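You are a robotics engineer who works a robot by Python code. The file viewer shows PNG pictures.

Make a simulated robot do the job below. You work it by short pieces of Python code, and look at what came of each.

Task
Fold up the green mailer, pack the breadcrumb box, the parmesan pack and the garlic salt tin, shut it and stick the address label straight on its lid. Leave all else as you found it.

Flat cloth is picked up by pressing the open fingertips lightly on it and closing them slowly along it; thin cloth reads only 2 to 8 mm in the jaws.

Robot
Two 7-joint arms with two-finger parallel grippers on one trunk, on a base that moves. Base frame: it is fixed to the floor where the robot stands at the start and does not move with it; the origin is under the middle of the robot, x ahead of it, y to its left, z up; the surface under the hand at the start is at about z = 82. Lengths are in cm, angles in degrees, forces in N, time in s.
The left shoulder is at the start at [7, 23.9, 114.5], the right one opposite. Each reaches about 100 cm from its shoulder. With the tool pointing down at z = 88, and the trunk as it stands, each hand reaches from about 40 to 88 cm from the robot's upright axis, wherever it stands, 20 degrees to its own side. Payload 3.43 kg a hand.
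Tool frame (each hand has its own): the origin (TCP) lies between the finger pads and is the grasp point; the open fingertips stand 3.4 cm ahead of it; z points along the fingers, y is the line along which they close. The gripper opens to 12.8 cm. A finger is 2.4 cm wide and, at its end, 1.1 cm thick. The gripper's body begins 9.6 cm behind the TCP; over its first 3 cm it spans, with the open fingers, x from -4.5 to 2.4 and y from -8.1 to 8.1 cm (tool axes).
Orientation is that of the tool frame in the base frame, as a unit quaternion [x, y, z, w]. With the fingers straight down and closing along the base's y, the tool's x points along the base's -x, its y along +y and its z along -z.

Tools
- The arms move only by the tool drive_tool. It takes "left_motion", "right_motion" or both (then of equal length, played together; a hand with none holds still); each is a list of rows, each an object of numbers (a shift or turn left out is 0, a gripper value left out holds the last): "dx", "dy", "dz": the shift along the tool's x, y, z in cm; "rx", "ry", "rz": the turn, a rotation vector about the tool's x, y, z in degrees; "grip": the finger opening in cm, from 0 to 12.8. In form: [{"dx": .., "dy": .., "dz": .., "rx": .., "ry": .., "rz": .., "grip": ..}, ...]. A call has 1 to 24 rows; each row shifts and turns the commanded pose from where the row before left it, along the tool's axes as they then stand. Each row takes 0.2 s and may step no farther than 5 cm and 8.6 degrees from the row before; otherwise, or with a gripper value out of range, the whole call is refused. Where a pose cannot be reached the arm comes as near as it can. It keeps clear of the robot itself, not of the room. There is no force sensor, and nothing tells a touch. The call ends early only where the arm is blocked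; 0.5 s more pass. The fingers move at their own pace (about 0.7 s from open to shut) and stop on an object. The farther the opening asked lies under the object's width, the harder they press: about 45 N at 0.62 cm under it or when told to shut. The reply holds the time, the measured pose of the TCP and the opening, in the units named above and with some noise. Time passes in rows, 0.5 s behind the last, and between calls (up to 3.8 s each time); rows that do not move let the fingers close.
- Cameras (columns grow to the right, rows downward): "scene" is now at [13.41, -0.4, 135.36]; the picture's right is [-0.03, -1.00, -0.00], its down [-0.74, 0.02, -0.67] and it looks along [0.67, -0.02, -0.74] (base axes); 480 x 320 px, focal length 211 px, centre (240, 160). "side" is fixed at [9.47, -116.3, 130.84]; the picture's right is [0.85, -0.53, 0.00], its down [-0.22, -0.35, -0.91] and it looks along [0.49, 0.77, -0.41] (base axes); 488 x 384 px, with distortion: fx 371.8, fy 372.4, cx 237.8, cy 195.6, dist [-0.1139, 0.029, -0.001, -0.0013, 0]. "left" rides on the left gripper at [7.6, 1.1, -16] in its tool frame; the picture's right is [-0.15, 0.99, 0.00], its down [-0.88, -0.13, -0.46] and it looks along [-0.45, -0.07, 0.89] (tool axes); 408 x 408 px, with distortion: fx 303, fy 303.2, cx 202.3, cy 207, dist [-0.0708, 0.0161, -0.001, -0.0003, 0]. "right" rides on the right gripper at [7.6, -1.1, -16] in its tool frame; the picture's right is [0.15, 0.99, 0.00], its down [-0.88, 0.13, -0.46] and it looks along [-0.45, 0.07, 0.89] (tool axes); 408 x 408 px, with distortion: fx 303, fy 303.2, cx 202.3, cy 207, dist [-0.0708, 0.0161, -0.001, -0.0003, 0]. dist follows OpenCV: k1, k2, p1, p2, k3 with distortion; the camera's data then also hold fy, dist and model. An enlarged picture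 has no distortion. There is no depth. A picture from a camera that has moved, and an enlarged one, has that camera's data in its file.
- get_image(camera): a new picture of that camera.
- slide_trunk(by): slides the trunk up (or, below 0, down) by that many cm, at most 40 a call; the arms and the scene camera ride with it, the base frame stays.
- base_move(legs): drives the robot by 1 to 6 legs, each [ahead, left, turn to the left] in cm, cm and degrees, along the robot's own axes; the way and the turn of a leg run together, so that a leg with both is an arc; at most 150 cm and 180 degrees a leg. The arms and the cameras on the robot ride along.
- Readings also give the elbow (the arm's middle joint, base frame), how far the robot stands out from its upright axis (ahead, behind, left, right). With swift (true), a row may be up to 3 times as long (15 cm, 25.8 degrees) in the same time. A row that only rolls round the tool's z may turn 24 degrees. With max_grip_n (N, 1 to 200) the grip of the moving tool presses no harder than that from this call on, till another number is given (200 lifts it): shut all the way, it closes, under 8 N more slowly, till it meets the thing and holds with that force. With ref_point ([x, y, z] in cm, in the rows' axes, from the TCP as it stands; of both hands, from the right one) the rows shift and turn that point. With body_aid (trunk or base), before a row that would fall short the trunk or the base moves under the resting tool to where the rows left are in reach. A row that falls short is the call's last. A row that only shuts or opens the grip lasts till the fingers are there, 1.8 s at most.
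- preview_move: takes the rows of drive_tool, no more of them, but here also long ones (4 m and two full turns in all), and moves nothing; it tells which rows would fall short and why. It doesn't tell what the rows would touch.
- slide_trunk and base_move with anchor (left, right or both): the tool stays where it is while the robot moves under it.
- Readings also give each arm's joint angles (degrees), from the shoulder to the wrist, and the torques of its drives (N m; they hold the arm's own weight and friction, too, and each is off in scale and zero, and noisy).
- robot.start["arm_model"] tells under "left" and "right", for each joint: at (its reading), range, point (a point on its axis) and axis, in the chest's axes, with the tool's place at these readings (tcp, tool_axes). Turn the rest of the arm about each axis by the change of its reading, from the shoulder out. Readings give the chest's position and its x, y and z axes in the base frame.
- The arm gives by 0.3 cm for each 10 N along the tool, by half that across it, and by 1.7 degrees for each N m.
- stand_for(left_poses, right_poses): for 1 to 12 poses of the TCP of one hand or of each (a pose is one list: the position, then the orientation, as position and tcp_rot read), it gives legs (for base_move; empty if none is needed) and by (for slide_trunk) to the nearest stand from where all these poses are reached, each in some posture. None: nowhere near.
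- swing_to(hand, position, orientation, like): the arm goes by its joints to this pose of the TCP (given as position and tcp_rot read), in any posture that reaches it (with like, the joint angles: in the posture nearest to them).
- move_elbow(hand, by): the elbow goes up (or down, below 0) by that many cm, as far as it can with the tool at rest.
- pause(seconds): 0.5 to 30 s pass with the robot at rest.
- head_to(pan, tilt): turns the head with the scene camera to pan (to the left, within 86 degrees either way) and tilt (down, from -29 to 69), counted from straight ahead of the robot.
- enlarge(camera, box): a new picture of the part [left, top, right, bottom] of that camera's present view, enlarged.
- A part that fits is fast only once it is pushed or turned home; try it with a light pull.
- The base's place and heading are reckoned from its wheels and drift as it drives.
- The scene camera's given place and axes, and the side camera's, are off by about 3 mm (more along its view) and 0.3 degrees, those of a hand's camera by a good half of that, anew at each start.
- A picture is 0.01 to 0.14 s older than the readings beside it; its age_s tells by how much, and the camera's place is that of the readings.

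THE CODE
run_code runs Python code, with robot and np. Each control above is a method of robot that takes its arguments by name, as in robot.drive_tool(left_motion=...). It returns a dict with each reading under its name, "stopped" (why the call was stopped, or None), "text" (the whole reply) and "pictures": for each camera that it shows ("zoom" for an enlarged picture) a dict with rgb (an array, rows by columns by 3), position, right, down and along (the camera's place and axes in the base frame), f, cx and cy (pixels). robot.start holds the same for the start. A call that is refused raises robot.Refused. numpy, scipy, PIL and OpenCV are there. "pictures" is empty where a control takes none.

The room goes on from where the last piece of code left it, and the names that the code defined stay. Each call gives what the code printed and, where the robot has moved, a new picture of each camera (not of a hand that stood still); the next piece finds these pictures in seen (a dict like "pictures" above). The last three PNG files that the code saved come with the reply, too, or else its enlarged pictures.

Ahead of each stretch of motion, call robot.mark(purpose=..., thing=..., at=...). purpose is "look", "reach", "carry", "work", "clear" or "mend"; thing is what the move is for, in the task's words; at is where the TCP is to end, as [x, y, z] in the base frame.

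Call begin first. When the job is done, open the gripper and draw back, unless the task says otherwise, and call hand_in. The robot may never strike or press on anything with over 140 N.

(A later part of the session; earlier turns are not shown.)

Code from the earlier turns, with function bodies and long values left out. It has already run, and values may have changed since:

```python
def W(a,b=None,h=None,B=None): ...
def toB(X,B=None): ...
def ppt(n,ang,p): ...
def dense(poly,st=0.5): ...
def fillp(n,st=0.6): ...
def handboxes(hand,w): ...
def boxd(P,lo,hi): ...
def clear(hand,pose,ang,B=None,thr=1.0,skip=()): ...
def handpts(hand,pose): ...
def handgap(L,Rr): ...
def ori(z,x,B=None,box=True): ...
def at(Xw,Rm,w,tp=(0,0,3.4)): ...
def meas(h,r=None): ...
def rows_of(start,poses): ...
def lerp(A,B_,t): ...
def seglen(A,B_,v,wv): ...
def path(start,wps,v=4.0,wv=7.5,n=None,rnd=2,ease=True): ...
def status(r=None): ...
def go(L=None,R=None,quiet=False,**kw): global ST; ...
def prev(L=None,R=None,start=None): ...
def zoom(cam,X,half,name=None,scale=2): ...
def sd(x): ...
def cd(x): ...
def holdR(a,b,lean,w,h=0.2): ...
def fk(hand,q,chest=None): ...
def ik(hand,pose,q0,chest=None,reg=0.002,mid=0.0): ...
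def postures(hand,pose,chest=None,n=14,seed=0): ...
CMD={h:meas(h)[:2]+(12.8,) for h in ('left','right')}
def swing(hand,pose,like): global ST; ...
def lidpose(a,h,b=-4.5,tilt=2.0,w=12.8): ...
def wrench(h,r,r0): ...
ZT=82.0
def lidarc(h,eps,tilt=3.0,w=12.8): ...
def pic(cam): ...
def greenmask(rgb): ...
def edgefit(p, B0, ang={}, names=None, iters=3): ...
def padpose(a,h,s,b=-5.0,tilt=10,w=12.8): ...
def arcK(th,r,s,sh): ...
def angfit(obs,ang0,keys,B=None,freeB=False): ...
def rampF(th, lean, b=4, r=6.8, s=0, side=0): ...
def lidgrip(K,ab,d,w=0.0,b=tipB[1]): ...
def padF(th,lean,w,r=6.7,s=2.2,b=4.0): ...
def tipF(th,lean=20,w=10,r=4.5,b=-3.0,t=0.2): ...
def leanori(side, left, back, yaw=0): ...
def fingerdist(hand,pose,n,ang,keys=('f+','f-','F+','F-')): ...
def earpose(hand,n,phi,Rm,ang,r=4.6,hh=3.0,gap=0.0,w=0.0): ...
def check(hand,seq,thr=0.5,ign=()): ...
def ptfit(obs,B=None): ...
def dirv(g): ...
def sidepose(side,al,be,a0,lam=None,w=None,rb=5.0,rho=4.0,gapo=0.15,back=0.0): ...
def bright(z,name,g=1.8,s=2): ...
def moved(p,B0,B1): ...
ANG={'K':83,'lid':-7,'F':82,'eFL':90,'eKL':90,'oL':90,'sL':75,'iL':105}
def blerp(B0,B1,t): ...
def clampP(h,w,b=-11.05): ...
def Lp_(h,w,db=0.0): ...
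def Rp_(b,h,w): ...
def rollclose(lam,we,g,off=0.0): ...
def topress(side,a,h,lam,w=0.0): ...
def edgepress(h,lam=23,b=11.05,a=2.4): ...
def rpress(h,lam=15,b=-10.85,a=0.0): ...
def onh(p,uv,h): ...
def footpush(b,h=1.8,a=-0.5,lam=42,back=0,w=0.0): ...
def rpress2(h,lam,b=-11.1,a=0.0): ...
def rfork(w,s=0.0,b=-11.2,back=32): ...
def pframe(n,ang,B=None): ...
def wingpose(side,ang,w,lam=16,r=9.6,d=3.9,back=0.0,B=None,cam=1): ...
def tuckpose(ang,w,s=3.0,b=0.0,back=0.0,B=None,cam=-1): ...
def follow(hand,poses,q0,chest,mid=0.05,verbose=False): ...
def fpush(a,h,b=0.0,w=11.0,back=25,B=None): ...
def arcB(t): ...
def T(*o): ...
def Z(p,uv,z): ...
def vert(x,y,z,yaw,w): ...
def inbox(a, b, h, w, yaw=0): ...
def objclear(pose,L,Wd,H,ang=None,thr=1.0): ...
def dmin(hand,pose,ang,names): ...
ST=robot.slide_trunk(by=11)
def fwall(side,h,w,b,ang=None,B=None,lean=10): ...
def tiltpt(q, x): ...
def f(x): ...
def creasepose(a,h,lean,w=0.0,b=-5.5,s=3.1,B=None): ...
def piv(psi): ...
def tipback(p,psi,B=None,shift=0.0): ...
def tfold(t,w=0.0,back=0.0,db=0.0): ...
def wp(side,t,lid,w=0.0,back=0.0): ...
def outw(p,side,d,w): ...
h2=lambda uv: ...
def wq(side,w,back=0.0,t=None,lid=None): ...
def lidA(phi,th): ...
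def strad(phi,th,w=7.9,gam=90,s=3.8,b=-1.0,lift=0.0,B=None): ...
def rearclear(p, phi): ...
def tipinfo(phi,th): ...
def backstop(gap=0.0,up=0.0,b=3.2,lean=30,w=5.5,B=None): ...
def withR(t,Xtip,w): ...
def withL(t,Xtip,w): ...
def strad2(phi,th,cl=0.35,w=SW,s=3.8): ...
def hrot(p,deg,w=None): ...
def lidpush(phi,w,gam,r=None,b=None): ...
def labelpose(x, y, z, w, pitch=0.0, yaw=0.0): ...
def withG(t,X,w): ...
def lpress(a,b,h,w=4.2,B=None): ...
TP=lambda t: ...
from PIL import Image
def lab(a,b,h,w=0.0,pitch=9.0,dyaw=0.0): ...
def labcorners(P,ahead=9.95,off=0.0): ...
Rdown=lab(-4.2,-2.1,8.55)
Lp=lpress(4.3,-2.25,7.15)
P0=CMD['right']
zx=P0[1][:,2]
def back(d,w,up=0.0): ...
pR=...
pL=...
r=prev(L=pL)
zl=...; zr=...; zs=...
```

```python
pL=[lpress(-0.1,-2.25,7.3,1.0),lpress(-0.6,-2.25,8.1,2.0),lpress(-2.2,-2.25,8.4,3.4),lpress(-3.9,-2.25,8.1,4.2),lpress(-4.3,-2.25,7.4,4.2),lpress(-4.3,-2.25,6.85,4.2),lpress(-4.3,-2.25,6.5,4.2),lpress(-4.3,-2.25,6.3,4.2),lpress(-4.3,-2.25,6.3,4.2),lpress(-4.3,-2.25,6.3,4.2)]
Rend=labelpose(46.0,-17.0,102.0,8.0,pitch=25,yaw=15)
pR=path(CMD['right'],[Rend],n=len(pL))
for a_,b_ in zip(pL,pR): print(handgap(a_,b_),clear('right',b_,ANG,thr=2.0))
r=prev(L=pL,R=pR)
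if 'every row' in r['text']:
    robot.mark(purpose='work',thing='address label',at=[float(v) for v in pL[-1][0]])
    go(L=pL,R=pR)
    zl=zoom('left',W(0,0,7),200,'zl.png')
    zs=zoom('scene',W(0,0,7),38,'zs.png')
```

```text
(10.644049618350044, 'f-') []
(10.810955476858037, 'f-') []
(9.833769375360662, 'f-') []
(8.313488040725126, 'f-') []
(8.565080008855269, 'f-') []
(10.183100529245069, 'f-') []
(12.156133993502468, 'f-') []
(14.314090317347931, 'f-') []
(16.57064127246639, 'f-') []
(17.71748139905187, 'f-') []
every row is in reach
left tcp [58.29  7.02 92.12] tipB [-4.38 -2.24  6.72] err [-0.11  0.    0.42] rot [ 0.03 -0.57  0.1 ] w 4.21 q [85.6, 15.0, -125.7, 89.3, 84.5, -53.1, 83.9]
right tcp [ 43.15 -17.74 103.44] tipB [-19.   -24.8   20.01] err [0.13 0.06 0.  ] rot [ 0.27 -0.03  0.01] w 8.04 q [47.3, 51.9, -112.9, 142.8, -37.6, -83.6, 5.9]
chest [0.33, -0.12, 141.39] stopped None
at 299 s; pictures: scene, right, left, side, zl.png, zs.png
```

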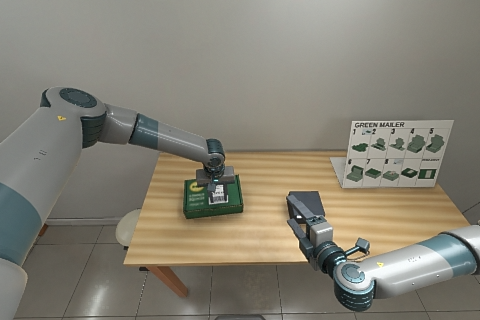

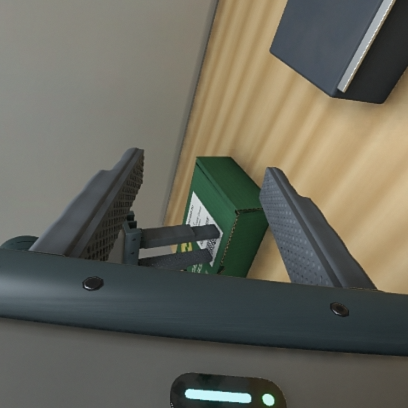

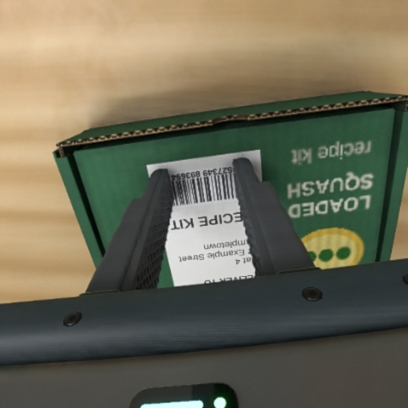

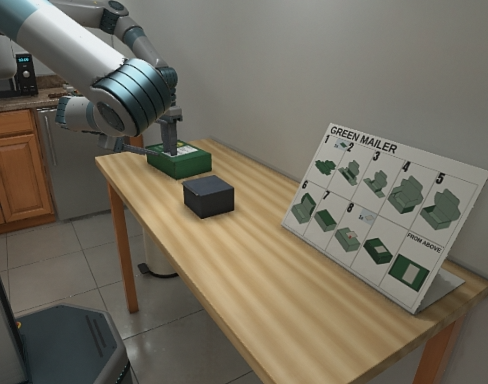

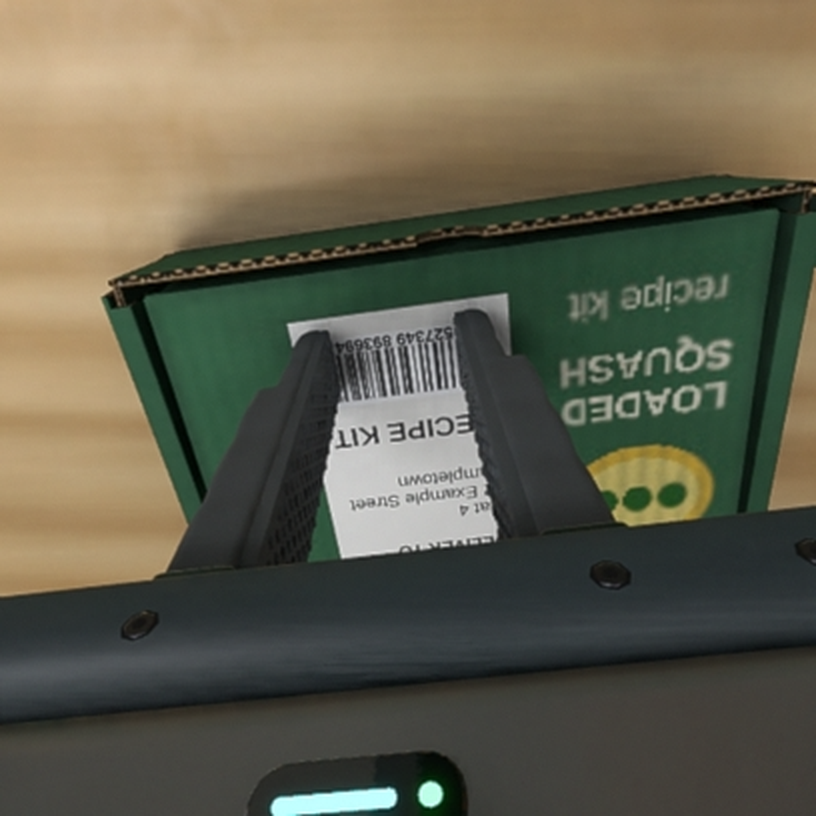

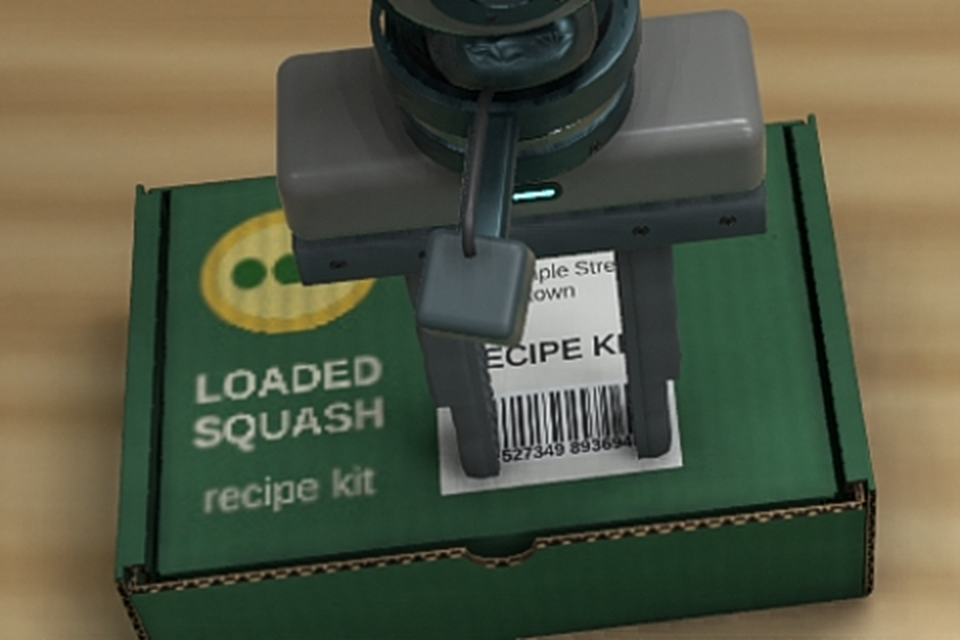

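```python
Lend=lpress(-6.0,7.0,24.0,8.0)
pL=[lpress(-4.3,-2.25,7.2,4.2),lpress(-4.3,-2.25,9.0,4.2)]+path(lpress(-4.3,-2.25,9.0,4.2),[lpress(-4.5,-1.0,14.0,5.5),Lend],v=4.0)
r=prev(L=pL)
if 'every row' in r['text']:
    robot.mark(purpose='clear',thing='green mailer',at=[float(v) for v in Lend[0]])
    go(L=pL)
    zl=zoom('left',W(0,0,7),130,'zl.png')
    zs=zoom('scene',W(0,0,5),40,'zs.png')
    zd=zoom('side',W(0,0,4),42,'zd.png')
```

```text
every row is in reach
left tcp [ 55.69  16.12 109.03] tipB [-6.04  7.06 23.63] err [-0.06  0.08 -0.37] rot [-0.33 -0.25  0.21] w 7.98 q [104.1, 31.4, -124.0, 110.5, 92.4, -60.8, 81.1]
right tcp [ 43.29 -17.7  103.44] tipB [-18.86 -24.78  20.01] err [0.27 0.1  0.  ] rot [ 0.21 -0.11 -0.04] w 8.04 q [47.7, 51.7, -113.6, 142.6, -37.7, -83.9, 6.3]
chest [0.42, -0.11, 141.53] stopped None
at 301 s; pictures: scene, left, side, zl.png, zs.png, zd.png
```

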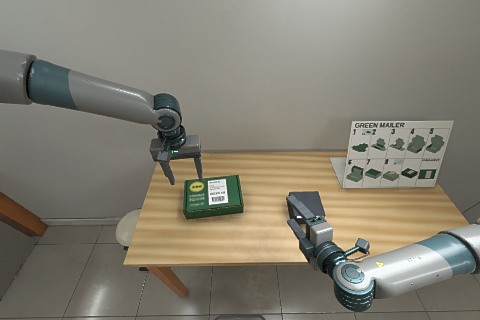

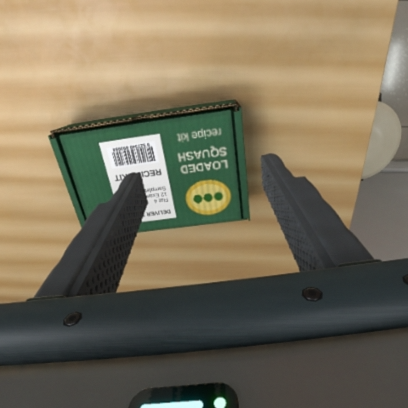

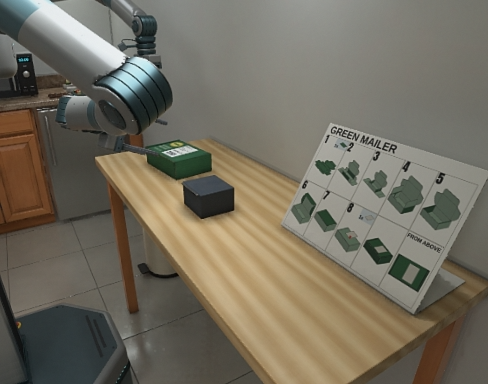

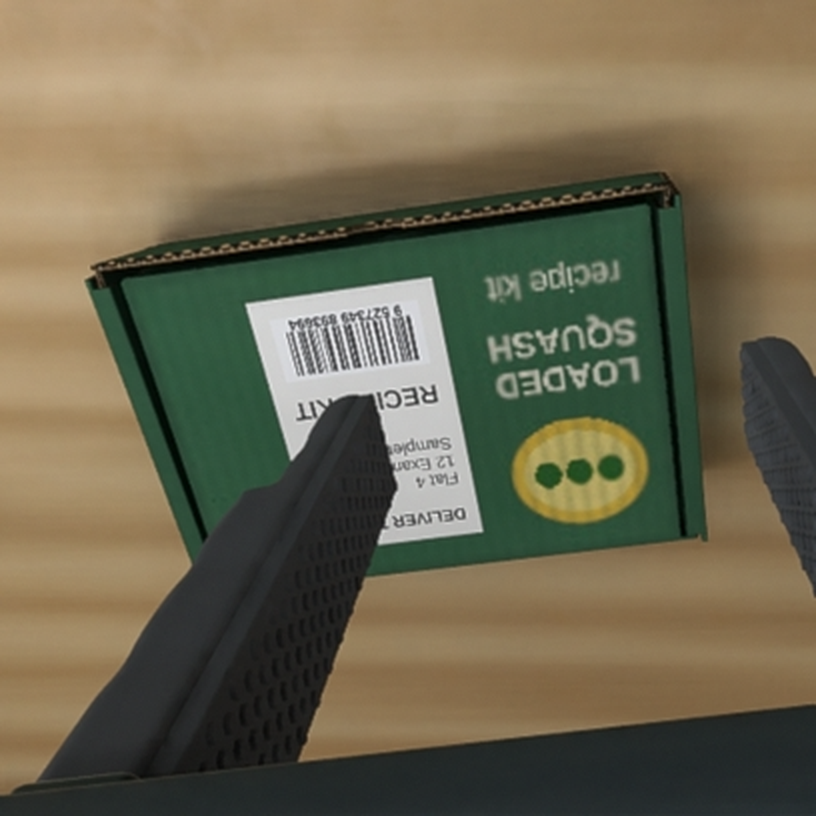

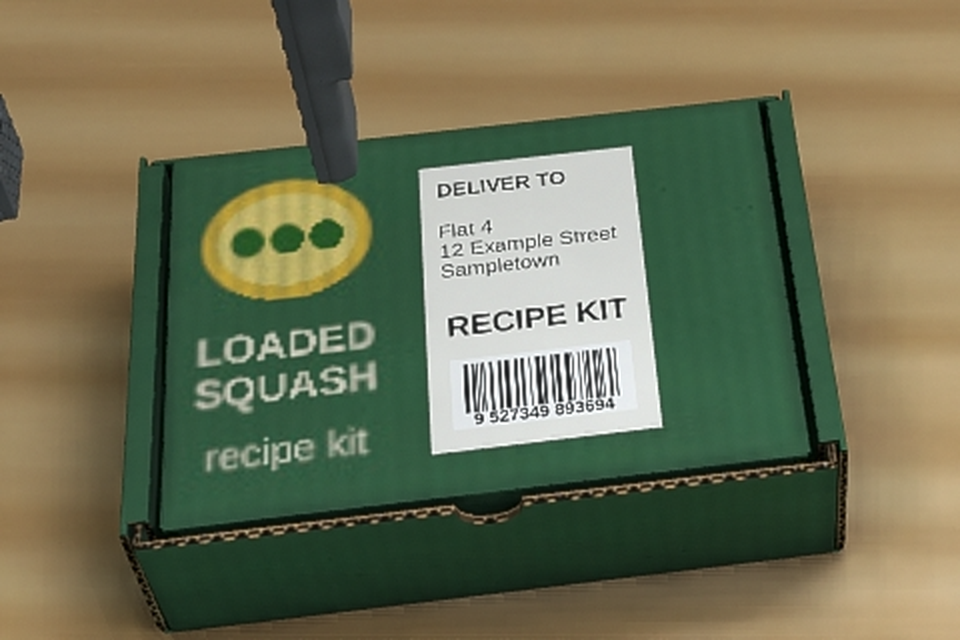

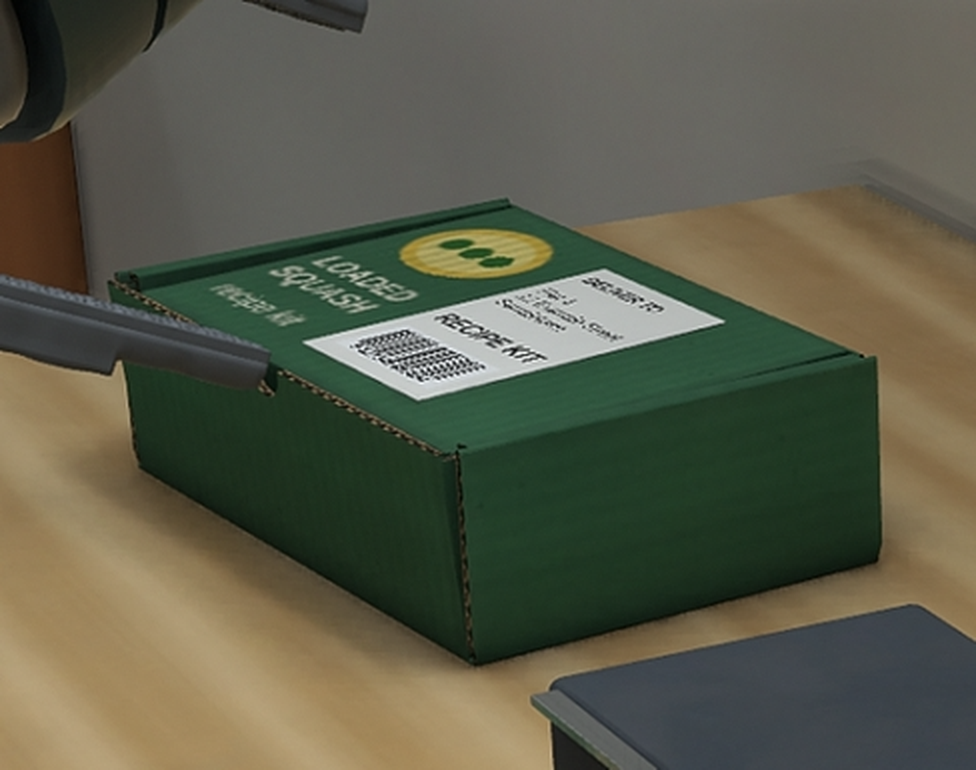

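```python
zd0=zd
robot.pause(seconds=4)
zd=zoom('side',W(0,0,4),42)
zs=zoom('scene',W(0,0,5),40,'zs.png')
import cv2
g0=cv2.cvtColor(zd0['rgb'],cv2.COLOR_RGB2GRAY).astype(np.float32); g1=cv2.cvtColor(zd['rgb'],cv2.COLOR_RGB2GRAY).astype(np.float32)
print('lid shift px',cv2.phaseCorrelate(g0[110:210,140:380],g1[110:210,140:380]))
c={'farL':(419,169),'farR':(631,146),'nearR':(663,427),'nearL':(432,454)}
X={k:toB(Z(zs,v,ZT+(7.0 if 'far' in k else 6.65))) for k,v in c.items()}
print(X)
for s in 'LR':
    d=X['far'+s]-X['near'+s]; print('label angle to box',np.degrees(np.arctan2(d[1],d[0])))
a=robot.start['pictures']['side']['rgb']; b=robot.get_image(camera='side')['pictures']['side']['rgb']
Image.fromarray(np.hstack([a,b])).resize((1952,768),Image.LANCZOS).save('cmp.png')
```

```text
lid shift px ((-0.005040298281400624, 0.005040999005309743), 0.9856362532377243)
{'farL': array([5.7 , 1.82, 7.  ]), 'farR': array([ 5.73, -5.78,  7.  ]), 'nearR': array([-5.72, -5.86,  6.65]), 'nearL': array([-5.73,  1.77,  6.65])}
label angle to box 0.2499643180603043
label angle to box 0.39376629309711514
at 305 s; pictures: scene, side, zs.png, cmp.png
```

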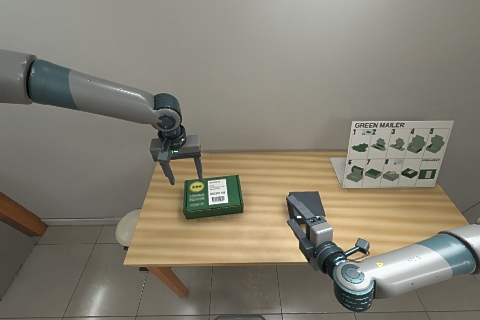

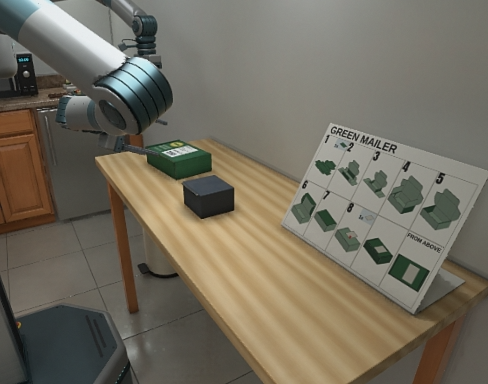

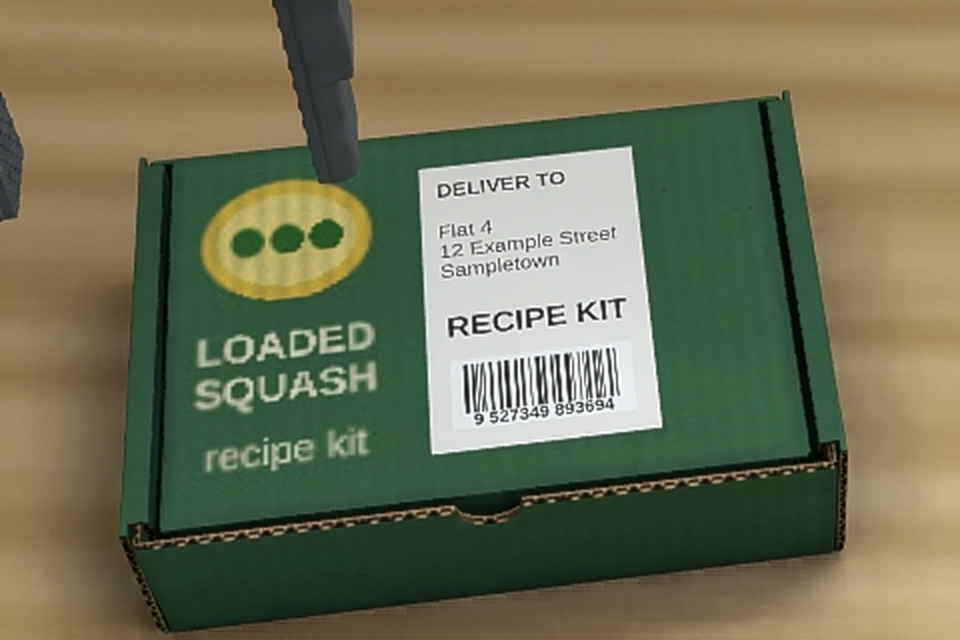

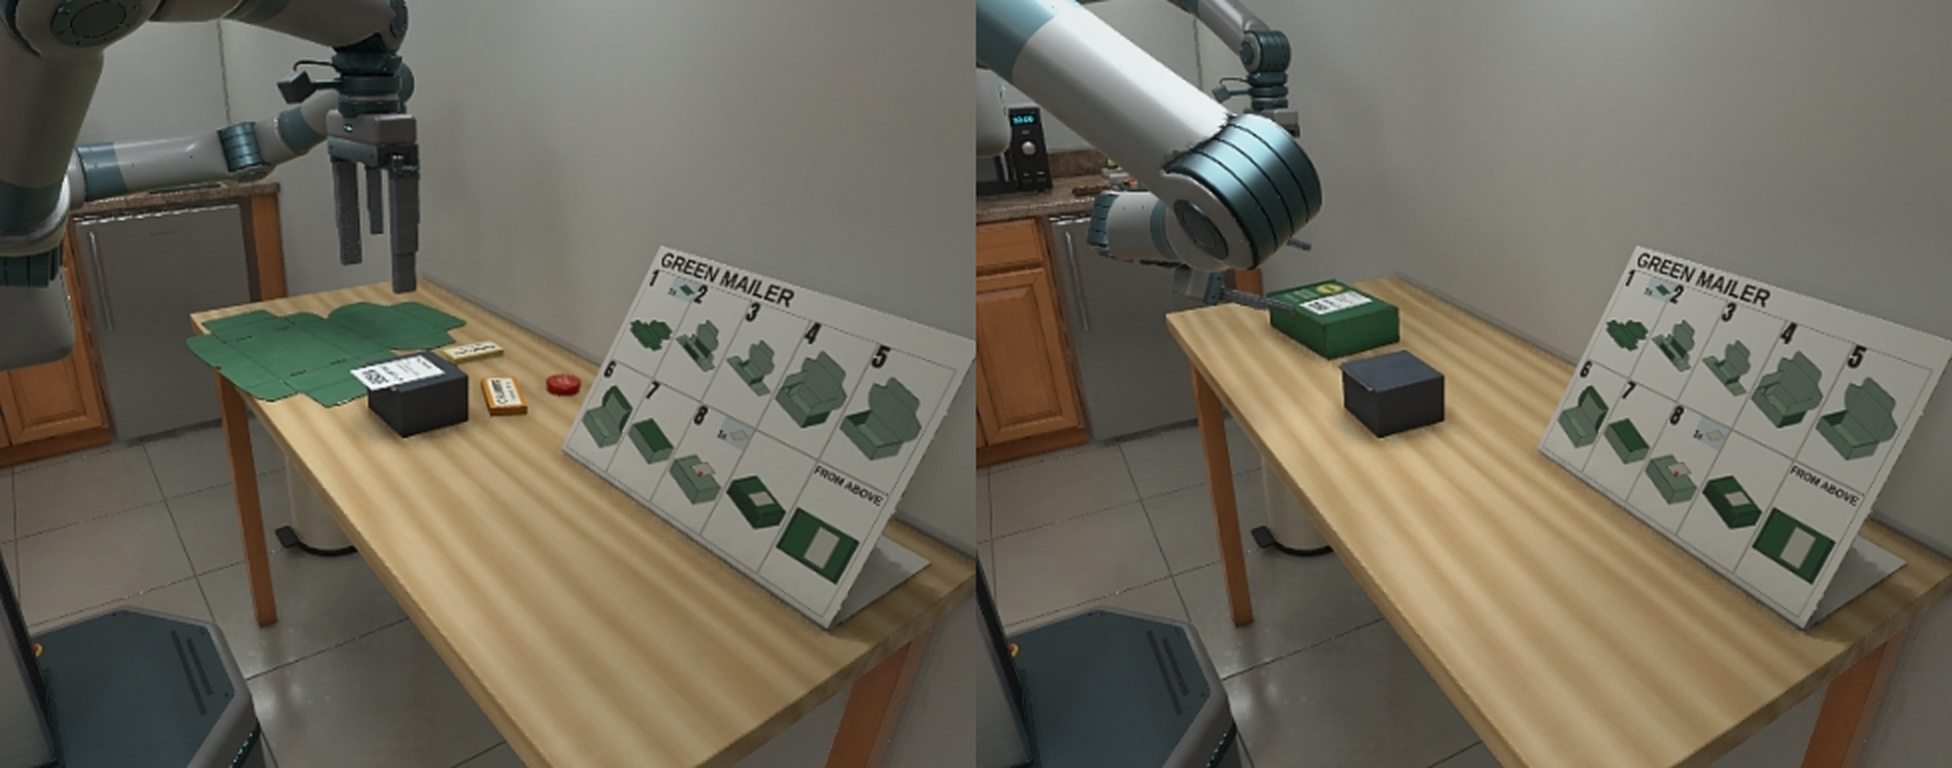

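Request:
hand_in()

```text
Handed in.
```

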